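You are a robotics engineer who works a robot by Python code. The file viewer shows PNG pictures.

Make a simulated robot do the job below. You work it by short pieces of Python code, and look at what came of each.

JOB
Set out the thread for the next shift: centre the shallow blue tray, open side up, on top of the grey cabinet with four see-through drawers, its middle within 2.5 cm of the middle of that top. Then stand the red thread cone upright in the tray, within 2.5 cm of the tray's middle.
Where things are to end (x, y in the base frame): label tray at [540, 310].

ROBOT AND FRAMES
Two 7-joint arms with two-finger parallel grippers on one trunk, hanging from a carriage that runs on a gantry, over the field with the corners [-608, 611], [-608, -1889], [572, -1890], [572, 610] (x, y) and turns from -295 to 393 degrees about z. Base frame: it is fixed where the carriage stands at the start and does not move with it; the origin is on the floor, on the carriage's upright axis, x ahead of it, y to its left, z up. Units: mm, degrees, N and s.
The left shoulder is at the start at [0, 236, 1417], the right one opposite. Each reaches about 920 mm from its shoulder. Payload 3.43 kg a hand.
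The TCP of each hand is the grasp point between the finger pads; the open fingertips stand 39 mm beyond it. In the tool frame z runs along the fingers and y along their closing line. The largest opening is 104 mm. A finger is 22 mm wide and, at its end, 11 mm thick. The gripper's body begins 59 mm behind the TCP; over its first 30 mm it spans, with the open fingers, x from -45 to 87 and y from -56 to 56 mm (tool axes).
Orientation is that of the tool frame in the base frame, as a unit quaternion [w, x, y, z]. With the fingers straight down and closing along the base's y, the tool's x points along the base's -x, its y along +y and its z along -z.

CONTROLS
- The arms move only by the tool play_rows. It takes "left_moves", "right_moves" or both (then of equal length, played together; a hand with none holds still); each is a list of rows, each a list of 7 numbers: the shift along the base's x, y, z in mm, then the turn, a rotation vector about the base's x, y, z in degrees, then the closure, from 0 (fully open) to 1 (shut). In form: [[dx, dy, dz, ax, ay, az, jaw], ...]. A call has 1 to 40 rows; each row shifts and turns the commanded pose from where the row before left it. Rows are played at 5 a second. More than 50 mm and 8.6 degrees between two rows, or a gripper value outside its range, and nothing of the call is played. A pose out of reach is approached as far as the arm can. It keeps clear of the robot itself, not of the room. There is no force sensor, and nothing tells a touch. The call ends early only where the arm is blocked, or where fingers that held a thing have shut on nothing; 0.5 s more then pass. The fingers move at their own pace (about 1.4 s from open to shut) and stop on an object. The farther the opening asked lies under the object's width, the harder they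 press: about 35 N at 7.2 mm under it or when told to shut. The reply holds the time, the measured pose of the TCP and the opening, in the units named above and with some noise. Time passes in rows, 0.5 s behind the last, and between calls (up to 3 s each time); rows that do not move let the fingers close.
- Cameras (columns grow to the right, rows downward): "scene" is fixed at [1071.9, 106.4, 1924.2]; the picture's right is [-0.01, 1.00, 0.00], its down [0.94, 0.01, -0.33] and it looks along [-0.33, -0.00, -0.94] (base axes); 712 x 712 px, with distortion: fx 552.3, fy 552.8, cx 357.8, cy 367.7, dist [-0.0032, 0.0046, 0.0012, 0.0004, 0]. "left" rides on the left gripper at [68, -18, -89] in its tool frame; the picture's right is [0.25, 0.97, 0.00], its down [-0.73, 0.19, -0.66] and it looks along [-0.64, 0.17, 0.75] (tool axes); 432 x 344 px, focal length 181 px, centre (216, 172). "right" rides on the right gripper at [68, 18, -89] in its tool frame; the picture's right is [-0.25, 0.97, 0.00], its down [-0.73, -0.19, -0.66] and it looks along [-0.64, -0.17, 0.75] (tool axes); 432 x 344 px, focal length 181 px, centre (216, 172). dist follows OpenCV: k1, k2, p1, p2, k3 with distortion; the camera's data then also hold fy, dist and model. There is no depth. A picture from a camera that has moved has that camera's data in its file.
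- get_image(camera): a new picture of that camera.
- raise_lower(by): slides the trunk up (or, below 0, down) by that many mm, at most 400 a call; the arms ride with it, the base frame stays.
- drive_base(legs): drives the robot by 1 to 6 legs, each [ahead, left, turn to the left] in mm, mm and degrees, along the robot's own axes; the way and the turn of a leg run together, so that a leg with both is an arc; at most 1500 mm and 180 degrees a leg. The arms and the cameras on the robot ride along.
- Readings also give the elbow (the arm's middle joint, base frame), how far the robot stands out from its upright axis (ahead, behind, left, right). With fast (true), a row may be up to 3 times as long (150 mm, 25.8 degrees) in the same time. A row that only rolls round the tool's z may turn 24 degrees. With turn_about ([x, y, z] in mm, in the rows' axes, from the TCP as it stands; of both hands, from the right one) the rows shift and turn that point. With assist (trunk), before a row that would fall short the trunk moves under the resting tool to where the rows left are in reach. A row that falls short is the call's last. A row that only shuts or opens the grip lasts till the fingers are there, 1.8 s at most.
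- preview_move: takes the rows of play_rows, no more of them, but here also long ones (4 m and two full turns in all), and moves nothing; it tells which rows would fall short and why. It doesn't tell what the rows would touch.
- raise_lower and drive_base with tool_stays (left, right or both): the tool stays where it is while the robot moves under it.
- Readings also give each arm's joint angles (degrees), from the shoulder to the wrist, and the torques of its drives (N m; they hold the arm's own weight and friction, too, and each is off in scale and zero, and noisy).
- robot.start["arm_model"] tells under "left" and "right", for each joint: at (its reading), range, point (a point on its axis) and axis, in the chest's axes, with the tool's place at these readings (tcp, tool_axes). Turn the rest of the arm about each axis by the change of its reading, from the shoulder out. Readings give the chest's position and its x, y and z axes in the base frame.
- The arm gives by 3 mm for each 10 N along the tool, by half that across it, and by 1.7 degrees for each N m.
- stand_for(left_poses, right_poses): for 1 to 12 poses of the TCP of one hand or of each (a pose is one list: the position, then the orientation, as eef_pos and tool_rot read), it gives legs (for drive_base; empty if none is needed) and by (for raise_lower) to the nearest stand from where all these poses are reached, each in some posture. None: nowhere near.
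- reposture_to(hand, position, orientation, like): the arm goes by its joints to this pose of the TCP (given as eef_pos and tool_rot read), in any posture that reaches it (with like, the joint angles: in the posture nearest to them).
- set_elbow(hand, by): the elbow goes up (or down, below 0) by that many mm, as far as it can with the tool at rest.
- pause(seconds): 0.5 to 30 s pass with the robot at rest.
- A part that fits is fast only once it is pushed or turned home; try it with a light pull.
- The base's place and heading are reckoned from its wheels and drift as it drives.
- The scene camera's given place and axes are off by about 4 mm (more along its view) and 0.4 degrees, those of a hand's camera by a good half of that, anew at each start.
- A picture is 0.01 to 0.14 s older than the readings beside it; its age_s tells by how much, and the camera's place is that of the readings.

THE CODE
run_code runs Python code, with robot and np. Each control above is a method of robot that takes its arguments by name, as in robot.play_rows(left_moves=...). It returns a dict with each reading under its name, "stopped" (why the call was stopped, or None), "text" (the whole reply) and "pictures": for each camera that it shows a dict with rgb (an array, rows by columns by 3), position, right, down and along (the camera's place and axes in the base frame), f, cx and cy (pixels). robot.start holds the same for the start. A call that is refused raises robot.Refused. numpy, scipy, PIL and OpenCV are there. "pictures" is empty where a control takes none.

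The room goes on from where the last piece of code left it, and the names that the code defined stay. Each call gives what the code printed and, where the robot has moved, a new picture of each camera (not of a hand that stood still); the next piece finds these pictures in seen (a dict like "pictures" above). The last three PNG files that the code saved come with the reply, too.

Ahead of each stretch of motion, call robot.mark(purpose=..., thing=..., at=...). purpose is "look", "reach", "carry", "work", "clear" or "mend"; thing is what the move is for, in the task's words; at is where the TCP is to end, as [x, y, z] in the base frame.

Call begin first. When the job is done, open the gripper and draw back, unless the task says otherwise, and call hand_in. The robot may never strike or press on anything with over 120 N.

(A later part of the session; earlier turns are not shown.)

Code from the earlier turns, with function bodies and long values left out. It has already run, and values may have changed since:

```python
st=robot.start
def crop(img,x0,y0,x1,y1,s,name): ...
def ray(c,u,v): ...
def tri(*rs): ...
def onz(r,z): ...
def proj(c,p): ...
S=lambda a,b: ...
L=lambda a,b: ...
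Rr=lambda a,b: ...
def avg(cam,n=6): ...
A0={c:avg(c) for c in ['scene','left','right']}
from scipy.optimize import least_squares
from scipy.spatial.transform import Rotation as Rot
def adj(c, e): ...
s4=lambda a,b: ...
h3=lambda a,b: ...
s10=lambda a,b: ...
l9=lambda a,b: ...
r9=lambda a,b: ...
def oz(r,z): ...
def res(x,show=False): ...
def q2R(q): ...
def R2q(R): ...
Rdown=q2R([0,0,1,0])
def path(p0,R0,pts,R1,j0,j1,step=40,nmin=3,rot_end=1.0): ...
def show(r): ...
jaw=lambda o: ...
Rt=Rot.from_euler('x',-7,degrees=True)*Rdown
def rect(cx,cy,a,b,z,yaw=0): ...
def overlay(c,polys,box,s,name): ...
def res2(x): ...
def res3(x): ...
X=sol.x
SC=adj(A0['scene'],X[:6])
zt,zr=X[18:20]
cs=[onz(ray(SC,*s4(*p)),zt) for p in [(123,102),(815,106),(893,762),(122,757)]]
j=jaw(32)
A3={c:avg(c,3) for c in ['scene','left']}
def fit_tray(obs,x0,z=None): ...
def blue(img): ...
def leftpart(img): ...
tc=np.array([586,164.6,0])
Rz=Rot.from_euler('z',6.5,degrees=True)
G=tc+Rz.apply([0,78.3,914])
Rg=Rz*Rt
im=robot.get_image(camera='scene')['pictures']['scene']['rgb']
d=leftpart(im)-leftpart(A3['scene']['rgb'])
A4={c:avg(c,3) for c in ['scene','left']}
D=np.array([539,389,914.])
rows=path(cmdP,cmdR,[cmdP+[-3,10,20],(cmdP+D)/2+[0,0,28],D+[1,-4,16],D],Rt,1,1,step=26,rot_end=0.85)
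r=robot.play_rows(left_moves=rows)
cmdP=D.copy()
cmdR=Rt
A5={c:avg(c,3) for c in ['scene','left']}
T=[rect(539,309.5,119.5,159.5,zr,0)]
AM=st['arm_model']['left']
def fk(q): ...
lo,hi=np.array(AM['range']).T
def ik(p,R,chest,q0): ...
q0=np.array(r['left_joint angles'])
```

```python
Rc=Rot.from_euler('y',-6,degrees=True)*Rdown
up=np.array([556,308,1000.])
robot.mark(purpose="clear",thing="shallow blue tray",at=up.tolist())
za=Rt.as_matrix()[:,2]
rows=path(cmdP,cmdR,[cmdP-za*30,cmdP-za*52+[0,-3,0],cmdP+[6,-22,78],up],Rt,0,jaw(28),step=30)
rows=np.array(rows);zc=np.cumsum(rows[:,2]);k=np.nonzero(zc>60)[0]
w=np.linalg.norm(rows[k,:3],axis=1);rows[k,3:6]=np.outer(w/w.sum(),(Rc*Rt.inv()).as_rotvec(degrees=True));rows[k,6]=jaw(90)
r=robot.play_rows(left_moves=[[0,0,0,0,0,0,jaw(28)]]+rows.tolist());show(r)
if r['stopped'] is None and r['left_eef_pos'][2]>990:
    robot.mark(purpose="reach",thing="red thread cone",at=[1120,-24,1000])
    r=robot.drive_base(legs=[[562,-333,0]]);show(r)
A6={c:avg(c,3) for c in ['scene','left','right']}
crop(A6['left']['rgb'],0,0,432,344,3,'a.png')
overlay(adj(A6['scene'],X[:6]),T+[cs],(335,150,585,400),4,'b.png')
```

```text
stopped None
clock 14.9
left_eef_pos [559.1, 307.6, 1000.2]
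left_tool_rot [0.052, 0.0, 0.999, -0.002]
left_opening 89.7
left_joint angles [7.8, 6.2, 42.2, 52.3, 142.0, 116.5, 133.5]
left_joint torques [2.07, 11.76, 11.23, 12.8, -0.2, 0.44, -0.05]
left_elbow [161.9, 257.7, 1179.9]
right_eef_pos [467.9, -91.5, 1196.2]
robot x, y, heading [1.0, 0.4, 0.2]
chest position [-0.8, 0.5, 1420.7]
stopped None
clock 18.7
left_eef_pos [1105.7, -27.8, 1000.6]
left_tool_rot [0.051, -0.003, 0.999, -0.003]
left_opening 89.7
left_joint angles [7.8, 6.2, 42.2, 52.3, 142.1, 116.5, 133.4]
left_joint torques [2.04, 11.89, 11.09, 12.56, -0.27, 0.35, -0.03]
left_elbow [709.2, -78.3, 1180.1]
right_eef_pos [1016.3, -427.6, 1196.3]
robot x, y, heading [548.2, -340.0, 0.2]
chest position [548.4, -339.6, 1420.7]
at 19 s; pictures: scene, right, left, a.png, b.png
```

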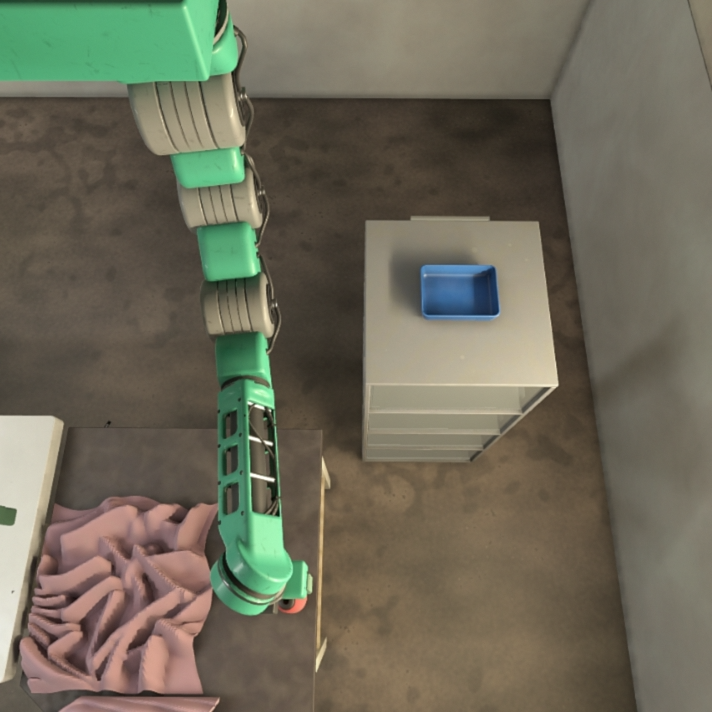

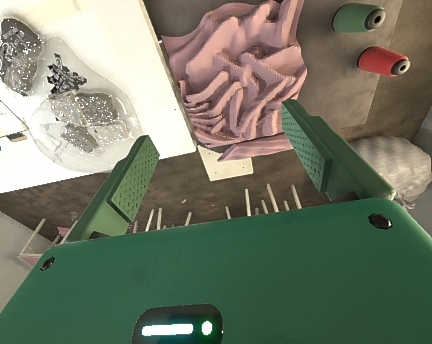

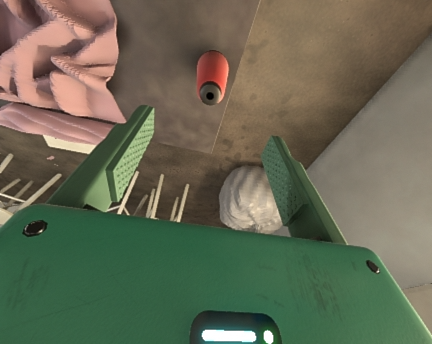

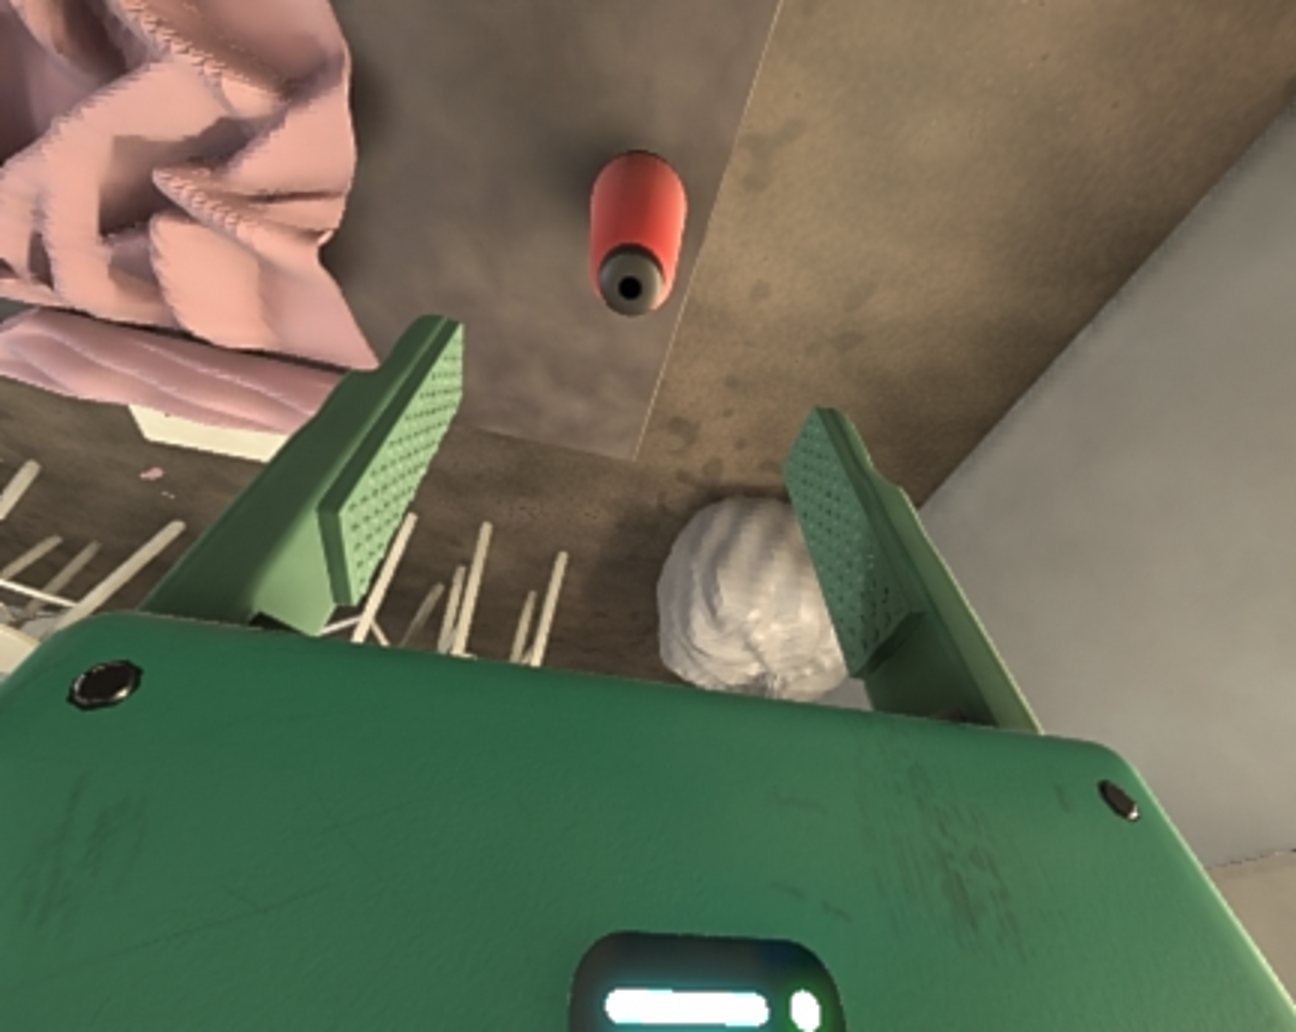

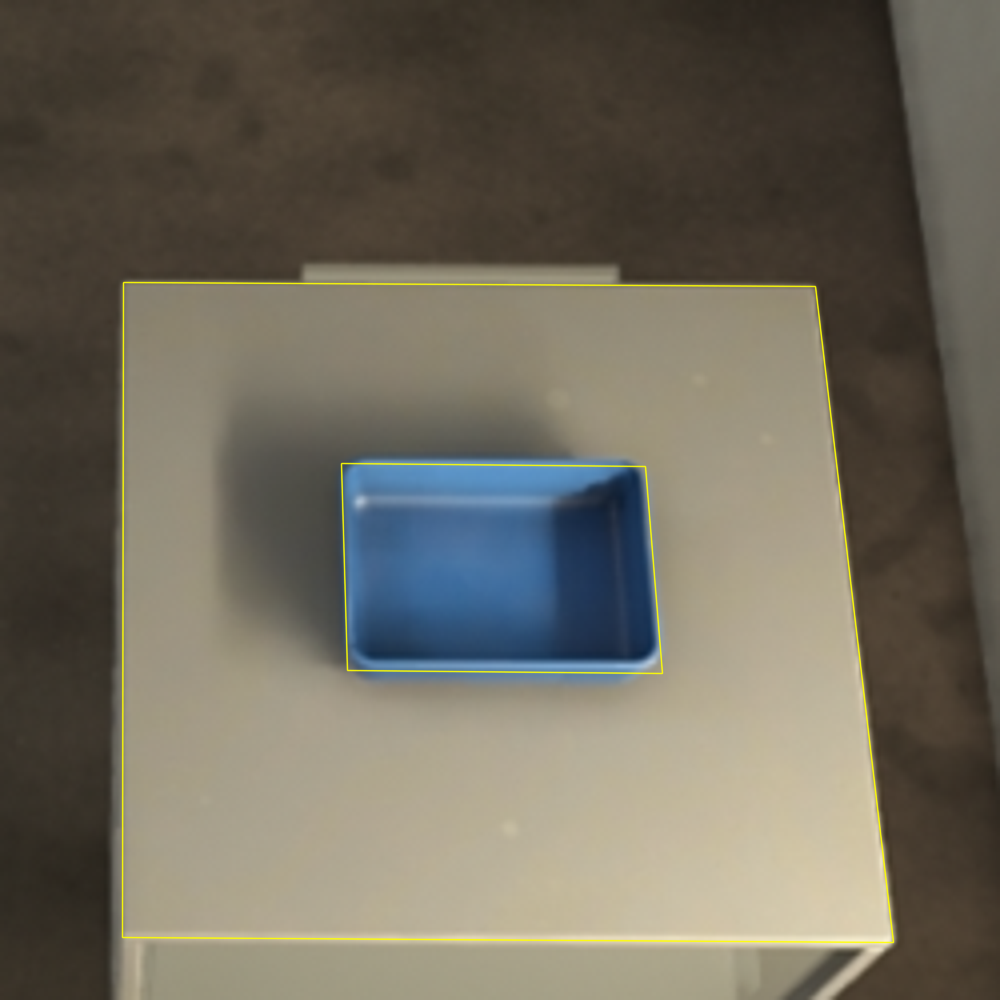

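```python
r6=r
cl=adj(A6['left'],X[6:12]);cr=adj(A6['right'],X[12:18])
print(tri(ray(cl,*h3(630,288)),ray(cr,404.5,67)))
def circ(c,rad,z): return [np.array([c[0]+rad*np.cos(a),c[1]+rad*np.sin(a),z]) for a in np.linspace(0,2*np.pi,40)]
cc=[1135.5,-26.5]
M=[circ(cc,27,702),circ(cc,30,712),circ(cc,20,815),circ(cc,5,830)]
overlay(cl,M,(180,40,245,115),13,'a.png')
crop(cr['rgb'],325,0,420,85,11,'b.png')
```

```text
(array([1134.9,  -29.7,  834.4]), [0.4, 0.4])
at 19 s; pictures: a.png, b.png
```

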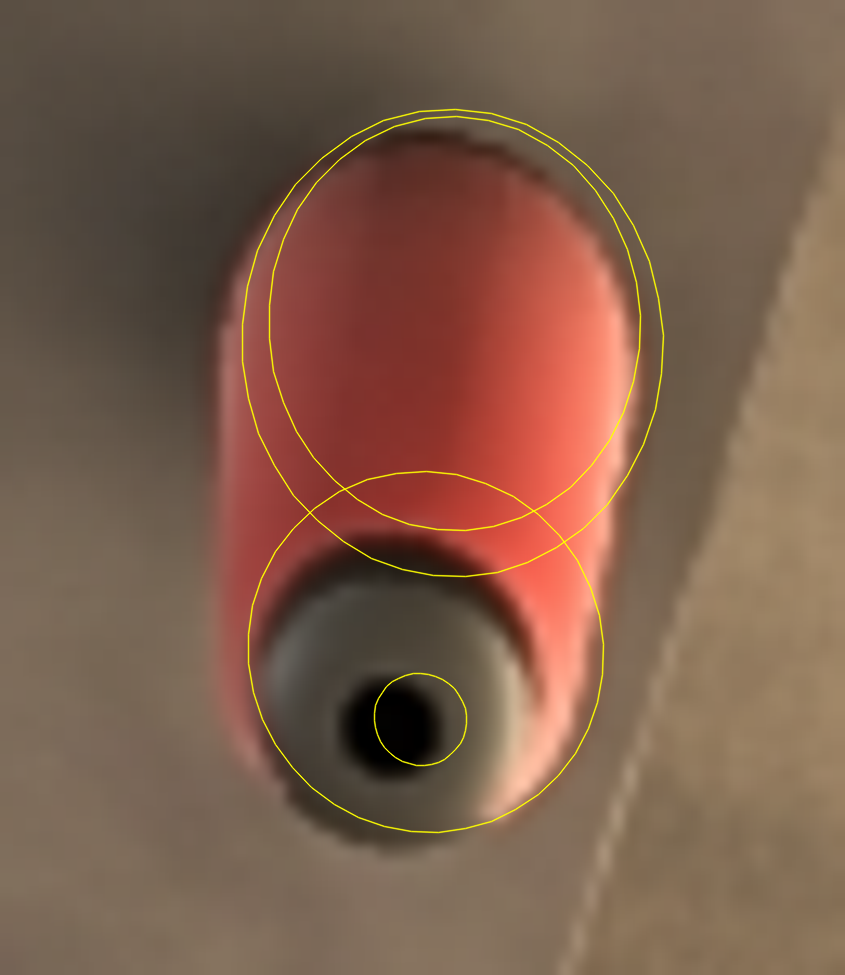

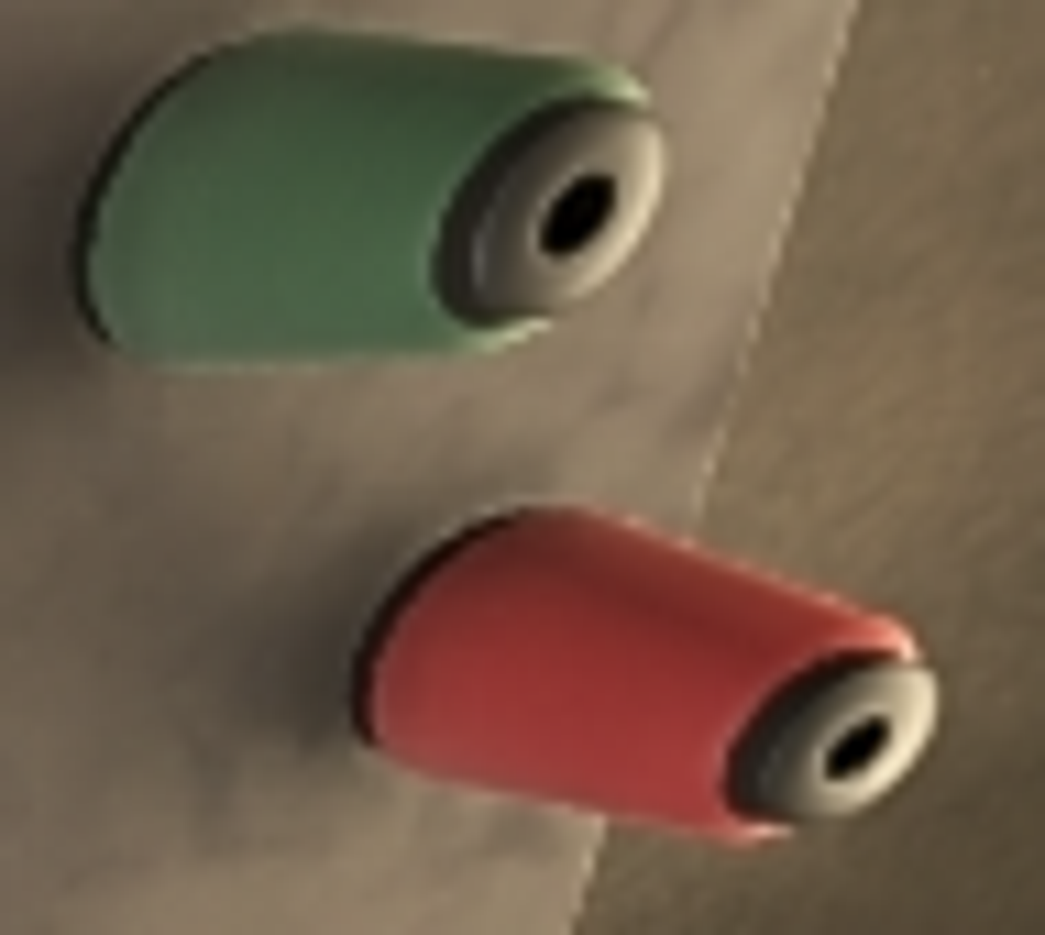

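```python
print(tri(ray(cl,180+391/13,40+728/13),ray(cr,325+856/11,748/11)))
for z in (698,702,706,710):
    print(z,[np.linalg.norm(onz(ray(cr,325+a/11,b/11),z)[:2]-[1135.3,-29.7]).round(1) for a,b in [(350,700),(385,605),(450,540)]],np.linalg.norm(onz(ray(cl,180+420/13,40+130/13),z)[:2]-[1135.3,-29.7]).round(1))
ch=np.array(r6['chest position']);q0=np.array(r6['left_joint angles'])
cmdP=np.array(r6['left_eef_pos']);cmdR=Rc
for tilt in (6,10,14):
    Rk=Rot.from_euler('y',-tilt,degrees=True)*Rdown
    Gc=np.array([1135.3,-29.7,786])-Rk.as_matrix()[:,2]*22
    rows=path(cmdP,cmdR,[Gc+[-6,0,85],Gc],Rk,0,jaw(90),step=36,rot_end=0.6)
    print(tilt,Gc,ik(Gc,Rk,ch,q0),robot.preview_move(left_moves=rows)['text'])
oS=[(ray(SC,335+p[0]/4,150+p[1]/4),e) for p,e in [((380,458),0),((600,459),0),((390,665),1),((620,666),1),((343,500),2),((346,630),2),((646,490),3),((658,630),3)]]
print(fit_tray(oS,[539,309,0,914]))
```

```text
(array([1137.2,  -29.3,  830.4]), [0.1, 0.1])
698 [np.float64(23.1), np.float64(17.9), np.float64(19.3)] 23.5
702 [np.float64(24.5), np.float64(20.7), np.float64(21.1)] 24.3
706 [np.float64(26.2), np.float64(23.4), np.float64(23.1)] 25.2
710 [np.float64(28.1), np.float64(26.2), np.float64(25.2)] 26.1
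6 [1133.00037381  -29.7         807.8794817 ] (array([  7.,  36.,   6.,  26., 160.,  74., 152.]), 0.0) every row is in reach
10 [1131.47974009  -29.7         807.66577057] (array([  8.,  28.,  12.,  31., 162.,  72., 152.]), 0.0) every row is in reach
14 [1129.9777183   -29.7         807.34650598] (array([  8.,  21.,  16.,  35., 163.,  69., 152.]), 0.0) every row is in reach
(array([533.7, 310.2,   0.2, 910.5]), array([-0. , -0.3,  0.3, -0. ,  0.5, -0.3, -0.1, -0.2]))
at 19 s; pictures: scene
```

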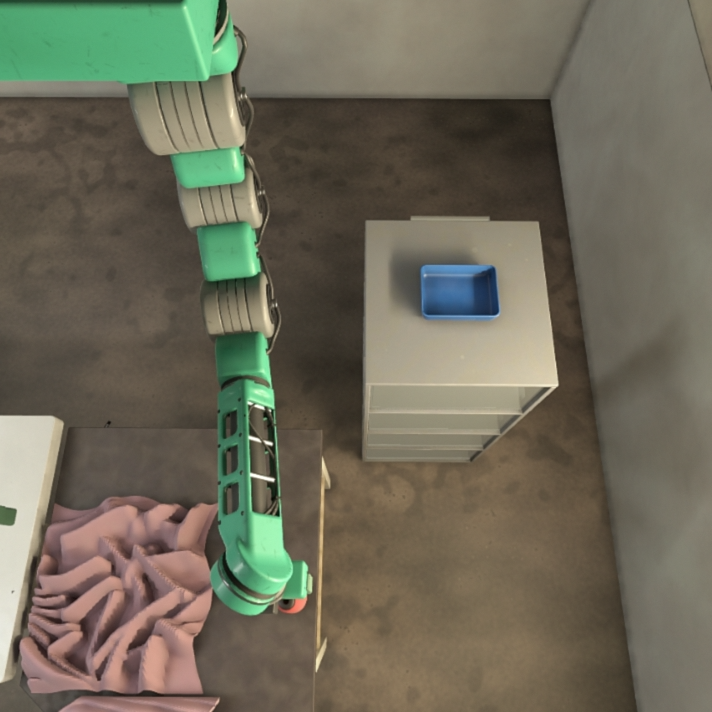

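```python
Gc=np.array([1134,-29.5,806.])
robot.mark(purpose="reach",thing="red thread cone",at=Gc.tolist())
rows=path(cmdP,cmdR,[Gc+[-7,0,85],Gc],Rc,0,jaw(90),step=34)
r=robot.play_rows(left_moves=rows);show(r);cmdP=Gc.copy()
A7={c:avg(c,3) for c in ['left','right']}
cc=[1136.3,-29.5]
M=[circ(cc,25,704),circ(cc,30,714),circ(cc,20.5,815),circ(cc,5,831)]
overlay(adj(A7['left'],X[6:12]),M,(0,0,432,344),3,'a.png')
overlay(adj(A7['right'],X[12:18]),M,(312,0,432,100),8,'b.png')
```

```text
stopped None
clock 20.9
left_eef_pos [1132.8, -27.7, 805.2]
left_tool_rot [0.051, -0.004, 0.999, -0.003]
left_opening 89.7
left_joint angles [7.4, 37.0, 5.7, 24.9, 161.0, 72.7, 151.9]
left_joint torques [2.13, 14.11, 10.5, 11.34, -0.3, 0.35, -0.08]
left_elbow [779.9, -70.2, 1198.1]
right_eef_pos [1016.4, -427.7, 1196.2]
robot x, y, heading [548.4, -340.2, 0.2]
chest position [548.6, -339.7, 1420.7]
at 21 s; pictures: scene, left, a.png, b.png
```

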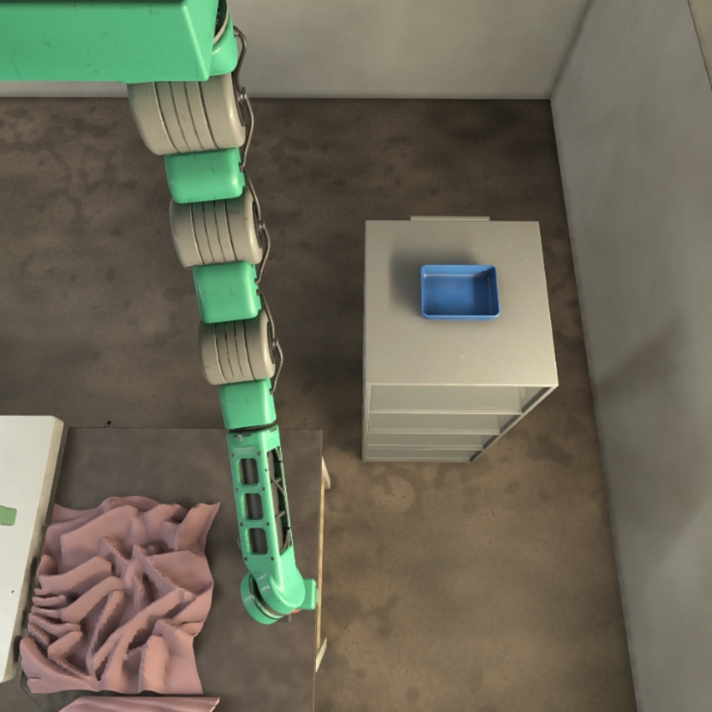

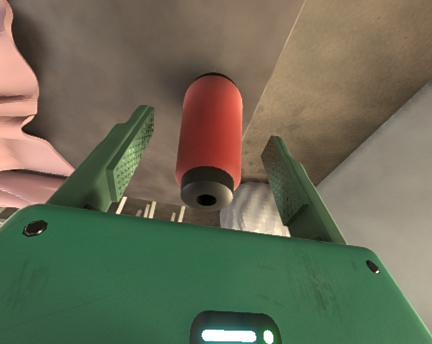

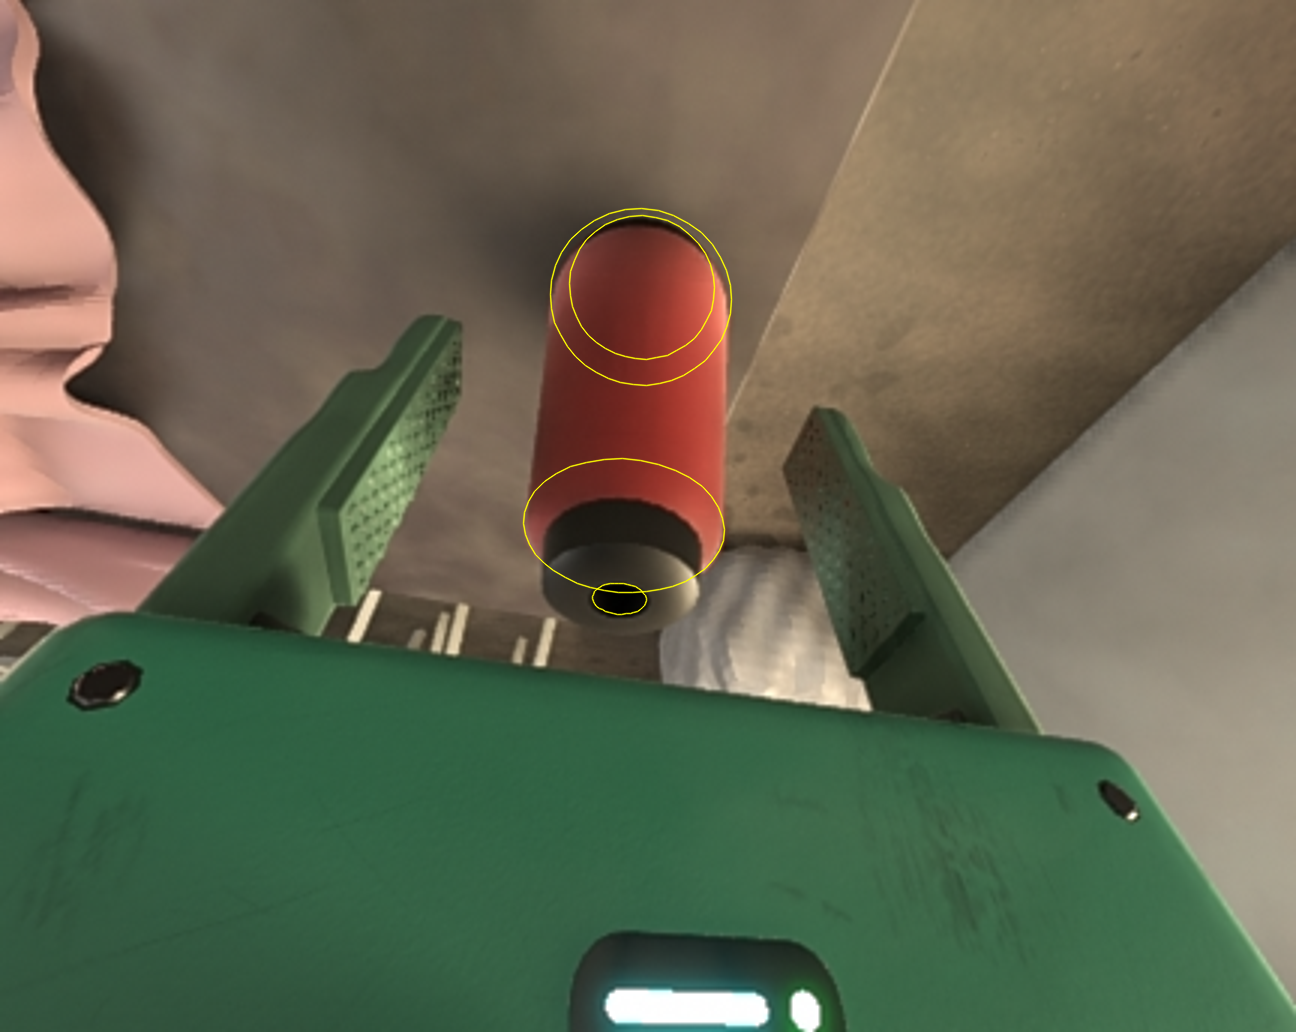

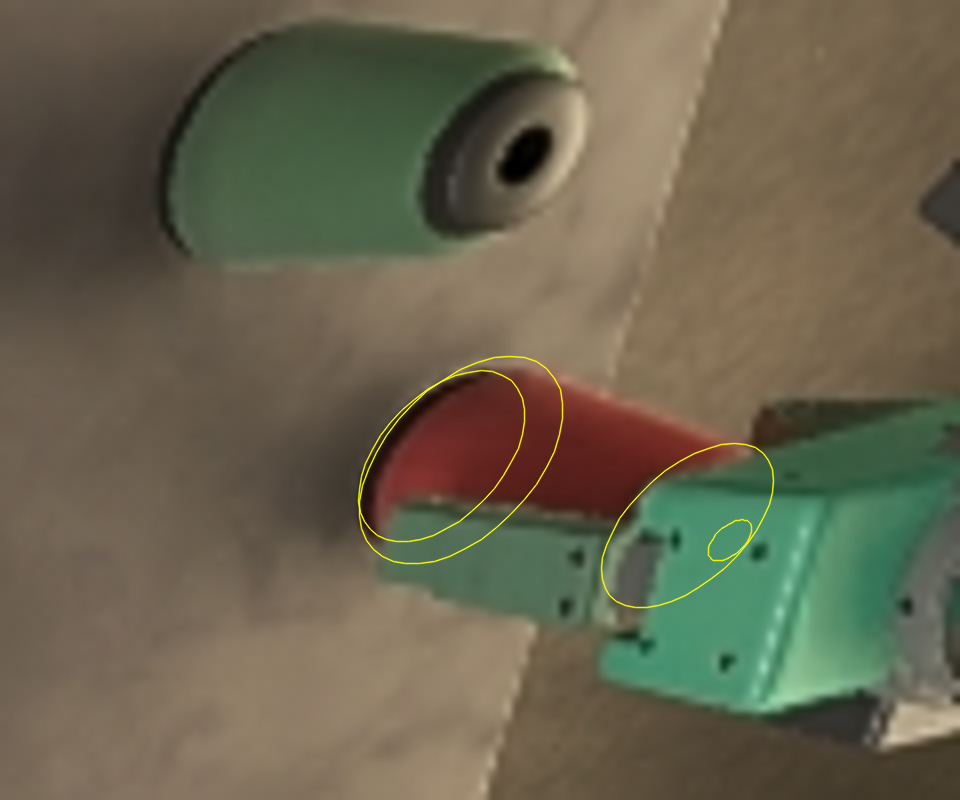

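```python
H=np.array([534,308,1040.])
rows=path(cmdP,cmdR,[cmdP+[-2,2,70],[1090,40,980],[930,190,1055],[720,285,1062],H],Rc,1,1,step=44)
pv=robot.preview_move(left_moves=rows)['text'];print(len(rows),np.linalg.norm(np.array(rows)[:,:3],axis=1).max(),pv)
if 'every row is in reach' in pv:
    r=robot.play_rows(left_moves=[[0,0,0,0,0,0,1]]);rg=r;print(r['left_opening'],r['left_eef_pos'],r['left_joint torques'])
    A8=avg('left',2)
    if 38<r['left_opening']<58:
        robot.mark(purpose="carry",thing="red thread cone",at=[534,308,984])
        r=robot.play_rows(left_moves=rows);show(r);cmdP=H.copy()
        A9={c:avg(c,3) for c in ['scene','left']}
        T=[rect(535.5,309.5,119.5,159.5,zr,0.2)]
        overlay(adj(A9['left'],X[6:12]),T,(0,0,432,344),3,'a.png')
        overlay(adj(A9['scene'],X[:6]),T,(335,150,585,400),4,'b.png')
        crop(A8['rgb'],0,0,432,344,3,'c.png')
```

```text
30 44.55448591267536 every row is in reach
45.7 [1132.8, -27.7, 805.1] [2.18, 14.37, 9.74, 11.19, -0.3, 0.36, -0.05]
stopped None
clock 29.1
left_eef_pos [534.2, 309.0, 1037.7]
left_tool_rot [0.052, -0.004, 0.999, -0.003]
left_opening 45.7
left_joint angles [94.6, -30.0, 65.8, 72.0, 132.6, 139.4, 33.9]
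left_joint torques [1.8, 6.68, 10.14, 13.41, -0.07, 0.44, 0.03]
left_elbow [544.2, -59.5, 1174.0]
right_eef_pos [1016.5, -427.8, 1196.3]
robot x, y, heading [548.4, -340.2, 0.2]
chest position [548.6, -339.8, 1420.6]
at 29 s; pictures: scene, left, a.png, b.png, c.png
```

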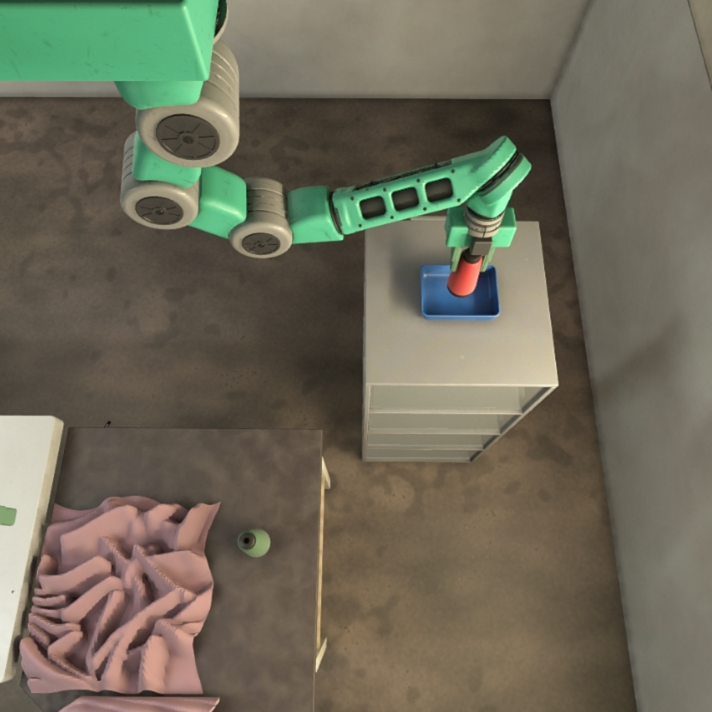

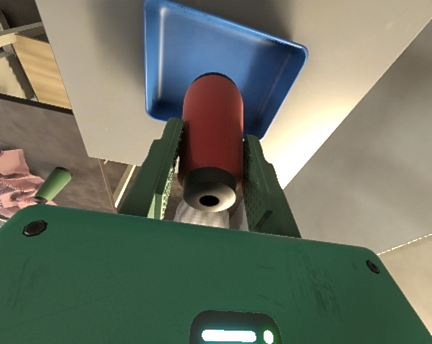

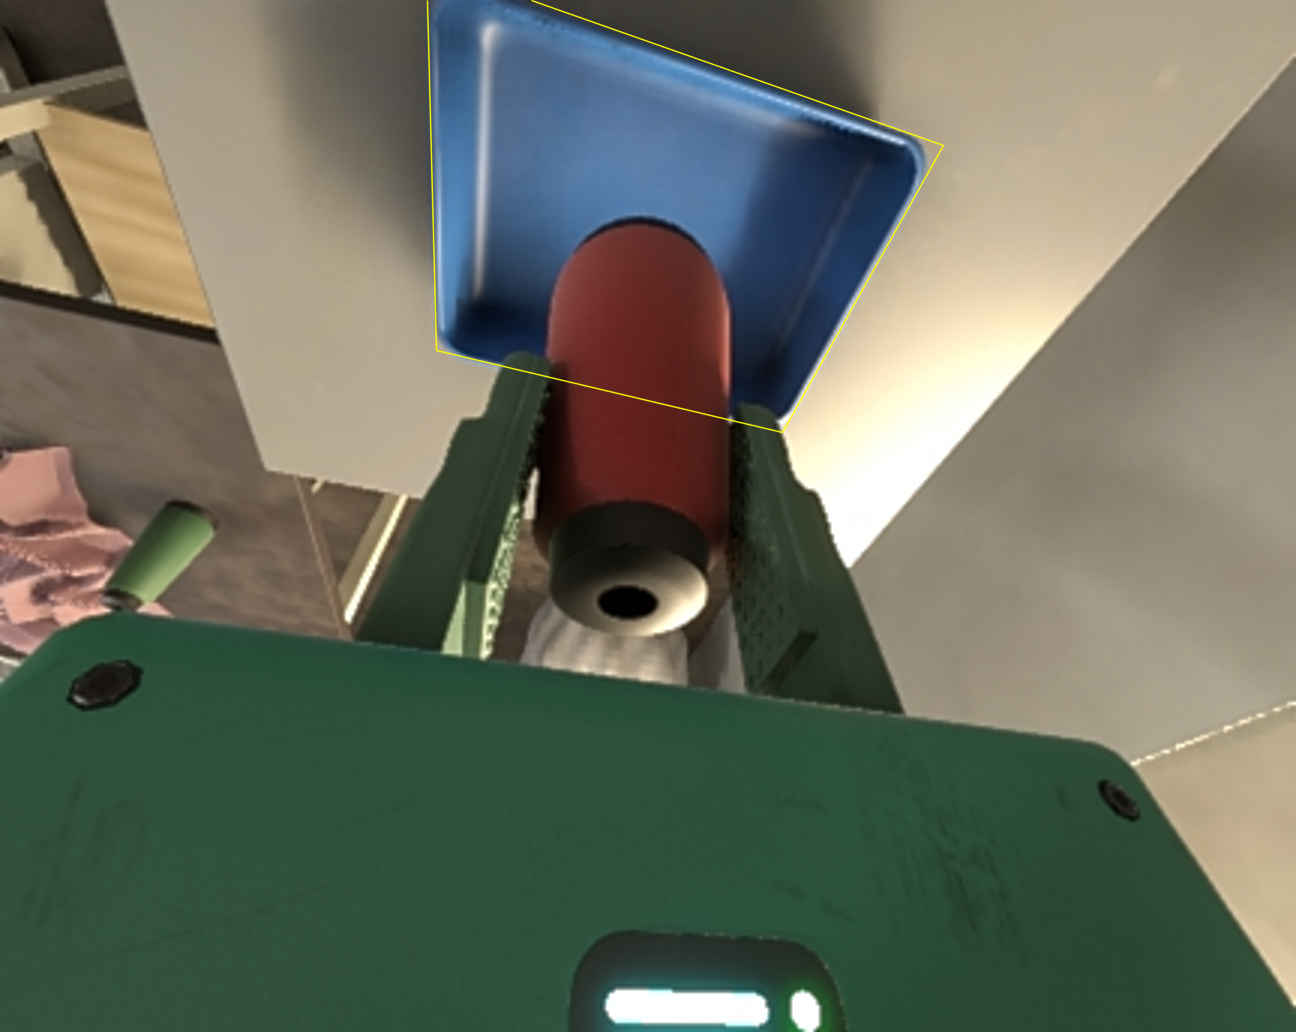

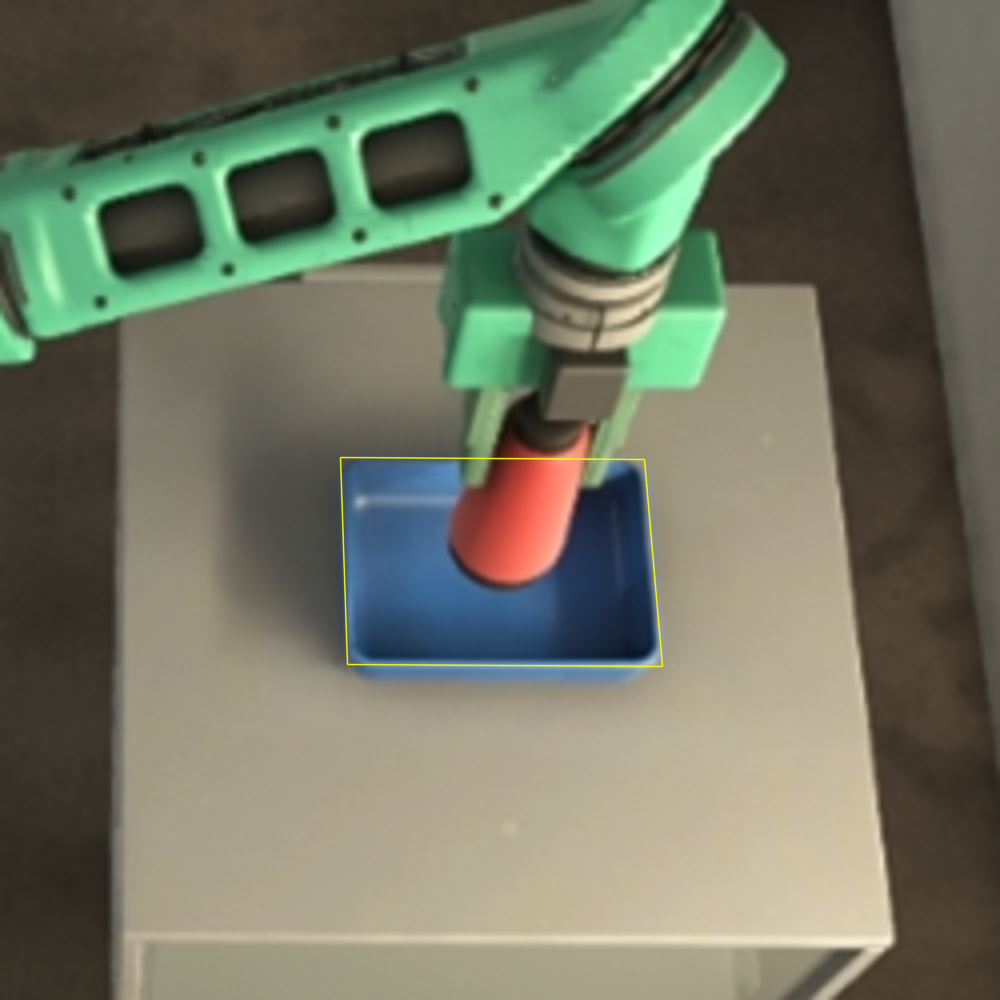

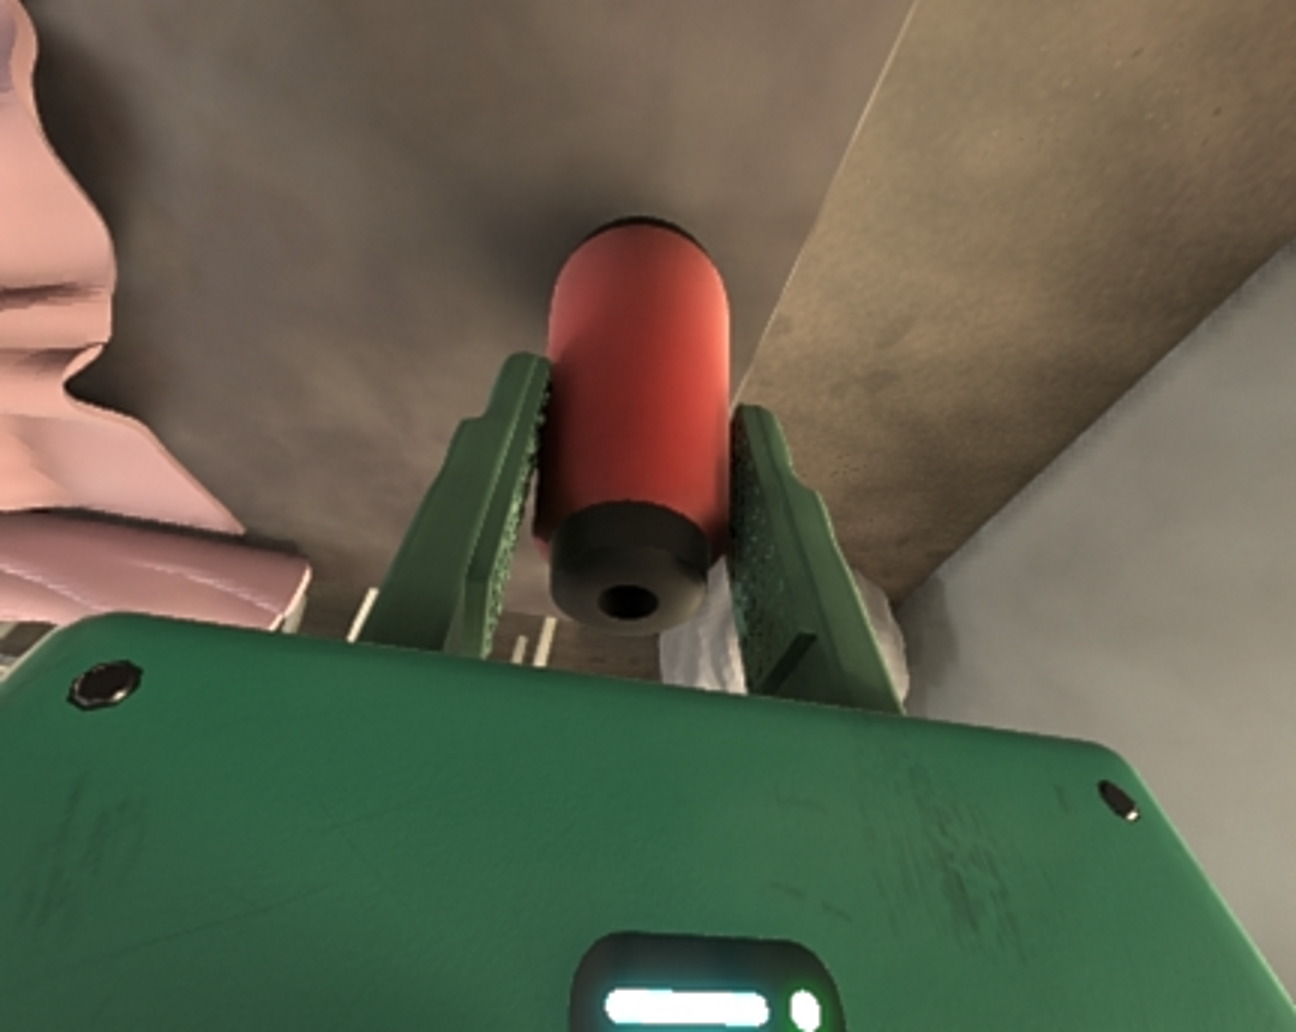

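```python
r9_=r;c9=adj(A9['left'],X[6:12]);c7=adj(A7['left'],X[6:12])
ax=np.array(r['left_eef_pos'])[:2]+[3.5,-1.5]
for z in (928,932,936,940):
    print(z,onz(ray(SC,335+500/4,150+589/4),z)[:2]-ax,onz(ray(c9,*h3(640,217)),z)[:2]-ax)
# table edge, seen from left and right hand
for z in (696,700,704,708):
    print(z,onz(ray(c7,*h3(914,3)),z),onz(ray(cr,325+722/11,430/11),z),onz(ray(cr,325+850/11,10/11),z))
o=[(ray(c9,*h3(*p)),e) for p,e in [((560,18),0),((880,127),0),((480,360),1),((735,419),1),((433,60),2),((438,300),2),((910,200),3),((800,400),3)]]
print(fit_tray(o,[536,309,0,914]))
```

```text
928 [21.6 -0.7] [-20.3  -7.1]
932 [23.6 -1.5] [-21.6  -7.3]
936 [25.6 -2.3] [-22.8  -7.5]
940 [27.7 -3.1] [-24.1  -7.7]
696 [1047.6   19.7  696. ] [1108.8   24.5  696. ] [1033.3   24.4  696. ]
700 [1047.7   18.4  700. ] [1107.7   21.6  700. ] [1032.8   21.5  700. ]
704 [1047.9   17.   704. ] [1106.6   18.6  704. ] [1032.2   18.5  704. ]
708 [1048.    15.7  708. ] [1105.6   15.7  708. ] [1031.6   15.6  708. ]
(array([536.9, 310.2,   0.5, 911.4]), array([ 0.3,  0.2, -0.2, -0.4, -0. , -0.4,  0.2,  0.2]))
at 29 s; pictures: none, as the robot has not moved
```

```python
D=cmdP+[-1,1.5,-57.5]
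robot.mark(purpose="carry",thing="red thread cone",at=[533,310,981])
rows=path(cmdP,cmdR,[D],Rc,1,1,step=14)
r=robot.play_rows(left_moves=rows);show(r);cmdP=D.copy()
A10={c:avg(c,3) for c in ['scene','left']}
crop(A10['left']['rgb'],0,0,432,344,3,'a.png')
crop(A10['scene']['rgb'],400,220,530,340,8,'b.png')
```

```text
stopped None
clock 30.9
left_eef_pos [531.8, 310.9, 984.6]
left_tool_rot [0.052, -0.004, 0.999, -0.003]
left_opening 45.7
left_joint angles [94.9, -27.3, 57.2, 72.2, 139.7, 129.0, 40.2]
left_joint torques [1.79, 4.82, 8.6, 11.49, -0.17, 0.35, -0.03]
left_elbow [543.4, -61.4, 1156.8]
right_eef_pos [1016.4, -427.6, 1196.2]
robot x, y, heading [548.4, -340.2, 0.2]
chest position [548.6, -339.6, 1420.7]
at 31 s; pictures: scene, left, a.png, b.png
```

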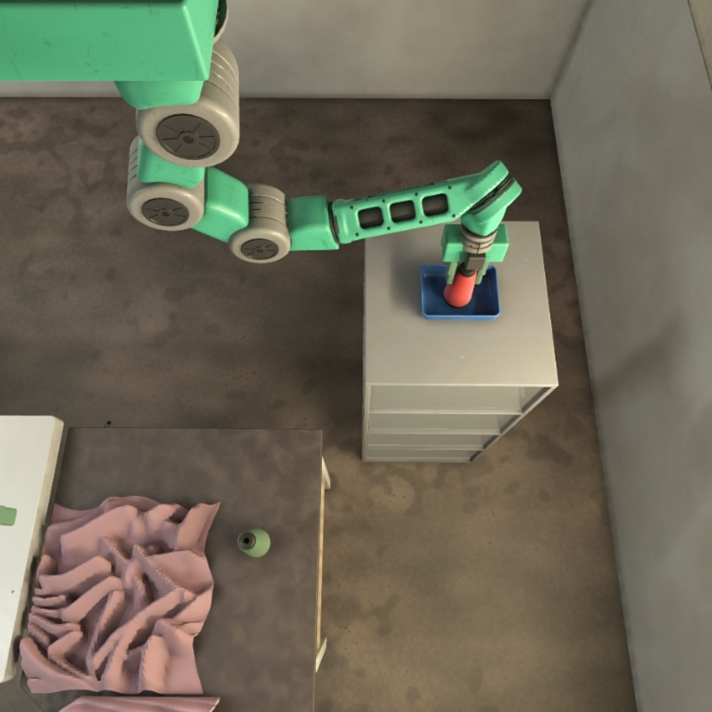

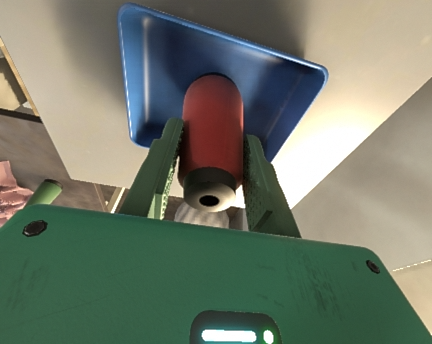

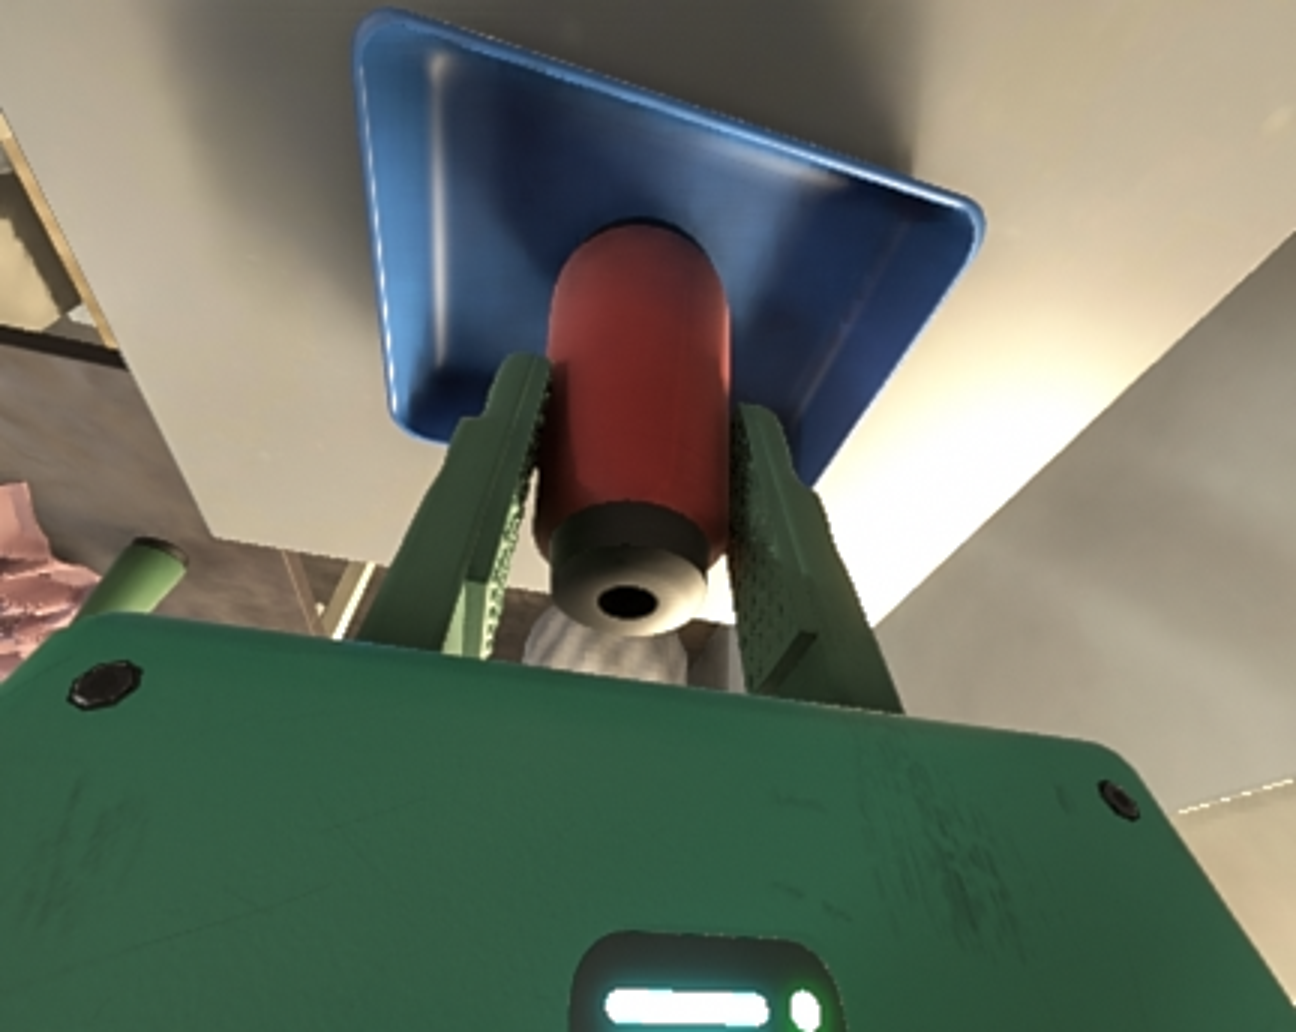

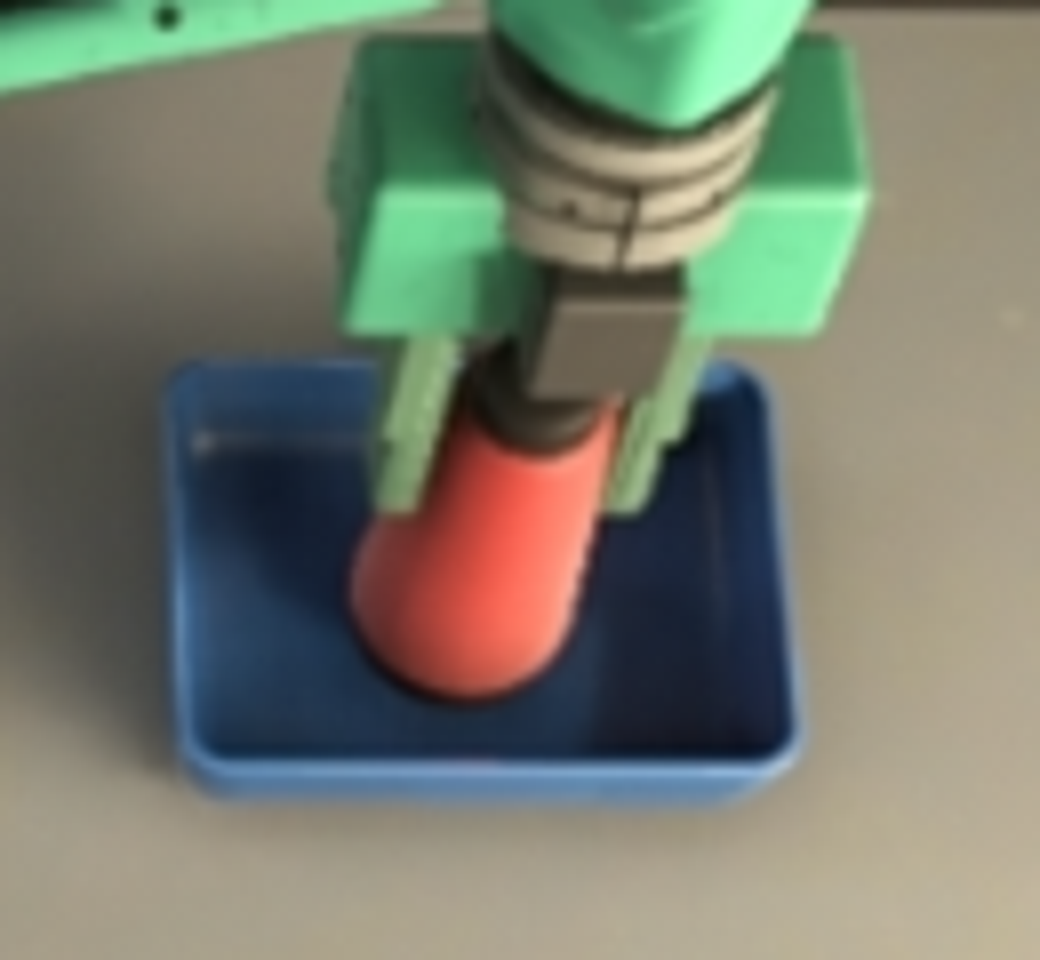

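```python
U=cmdP+[-14,0,150]
robot.mark(purpose="clear",thing="red thread cone",at=U.tolist())
rows=[[0,0,0,0,0,0,0]]+path(cmdP,cmdR,[U],Rc,0,0,step=36)
print(robot.preview_move(left_moves=rows)['text'])
r=robot.play_rows(left_moves=rows);show(r)
A11={c:avg(c,3) for c in ['scene','left']}
cc=[535.5,309.5]
M=[circ(cc,25,883),circ(cc,5,1010)]
overlay(adj(A11['left'],X[6:12]),T+M,(0,0,432,344),3,'a.png')
overlay(adj(A11['scene'],X[:6]),T+M+[cs],(335,150,585,400),4,'b.png')
```

```text
every row is in reach
stopped None
clock 34.1
left_eef_pos [518.7, 309.9, 1132.3]
left_tool_rot [0.052, -0.004, 0.999, -0.004]
left_opening 104.2
left_joint angles [96.8, -33.8, 86.0, 62.9, 119.1, 156.5, 18.8]
left_joint torques [2.42, 6.46, 11.0, 11.43, -0.25, 0.61, -0.12]
left_elbow [541.9, -42.2, 1218.7]
right_eef_pos [1016.5, -427.8, 1196.1]
robot x, y, heading [548.4, -340.2, 0.2]
chest position [548.1, -338.3, 1424.3]
at 34 s; pictures: scene, left, a.png, b.png
```

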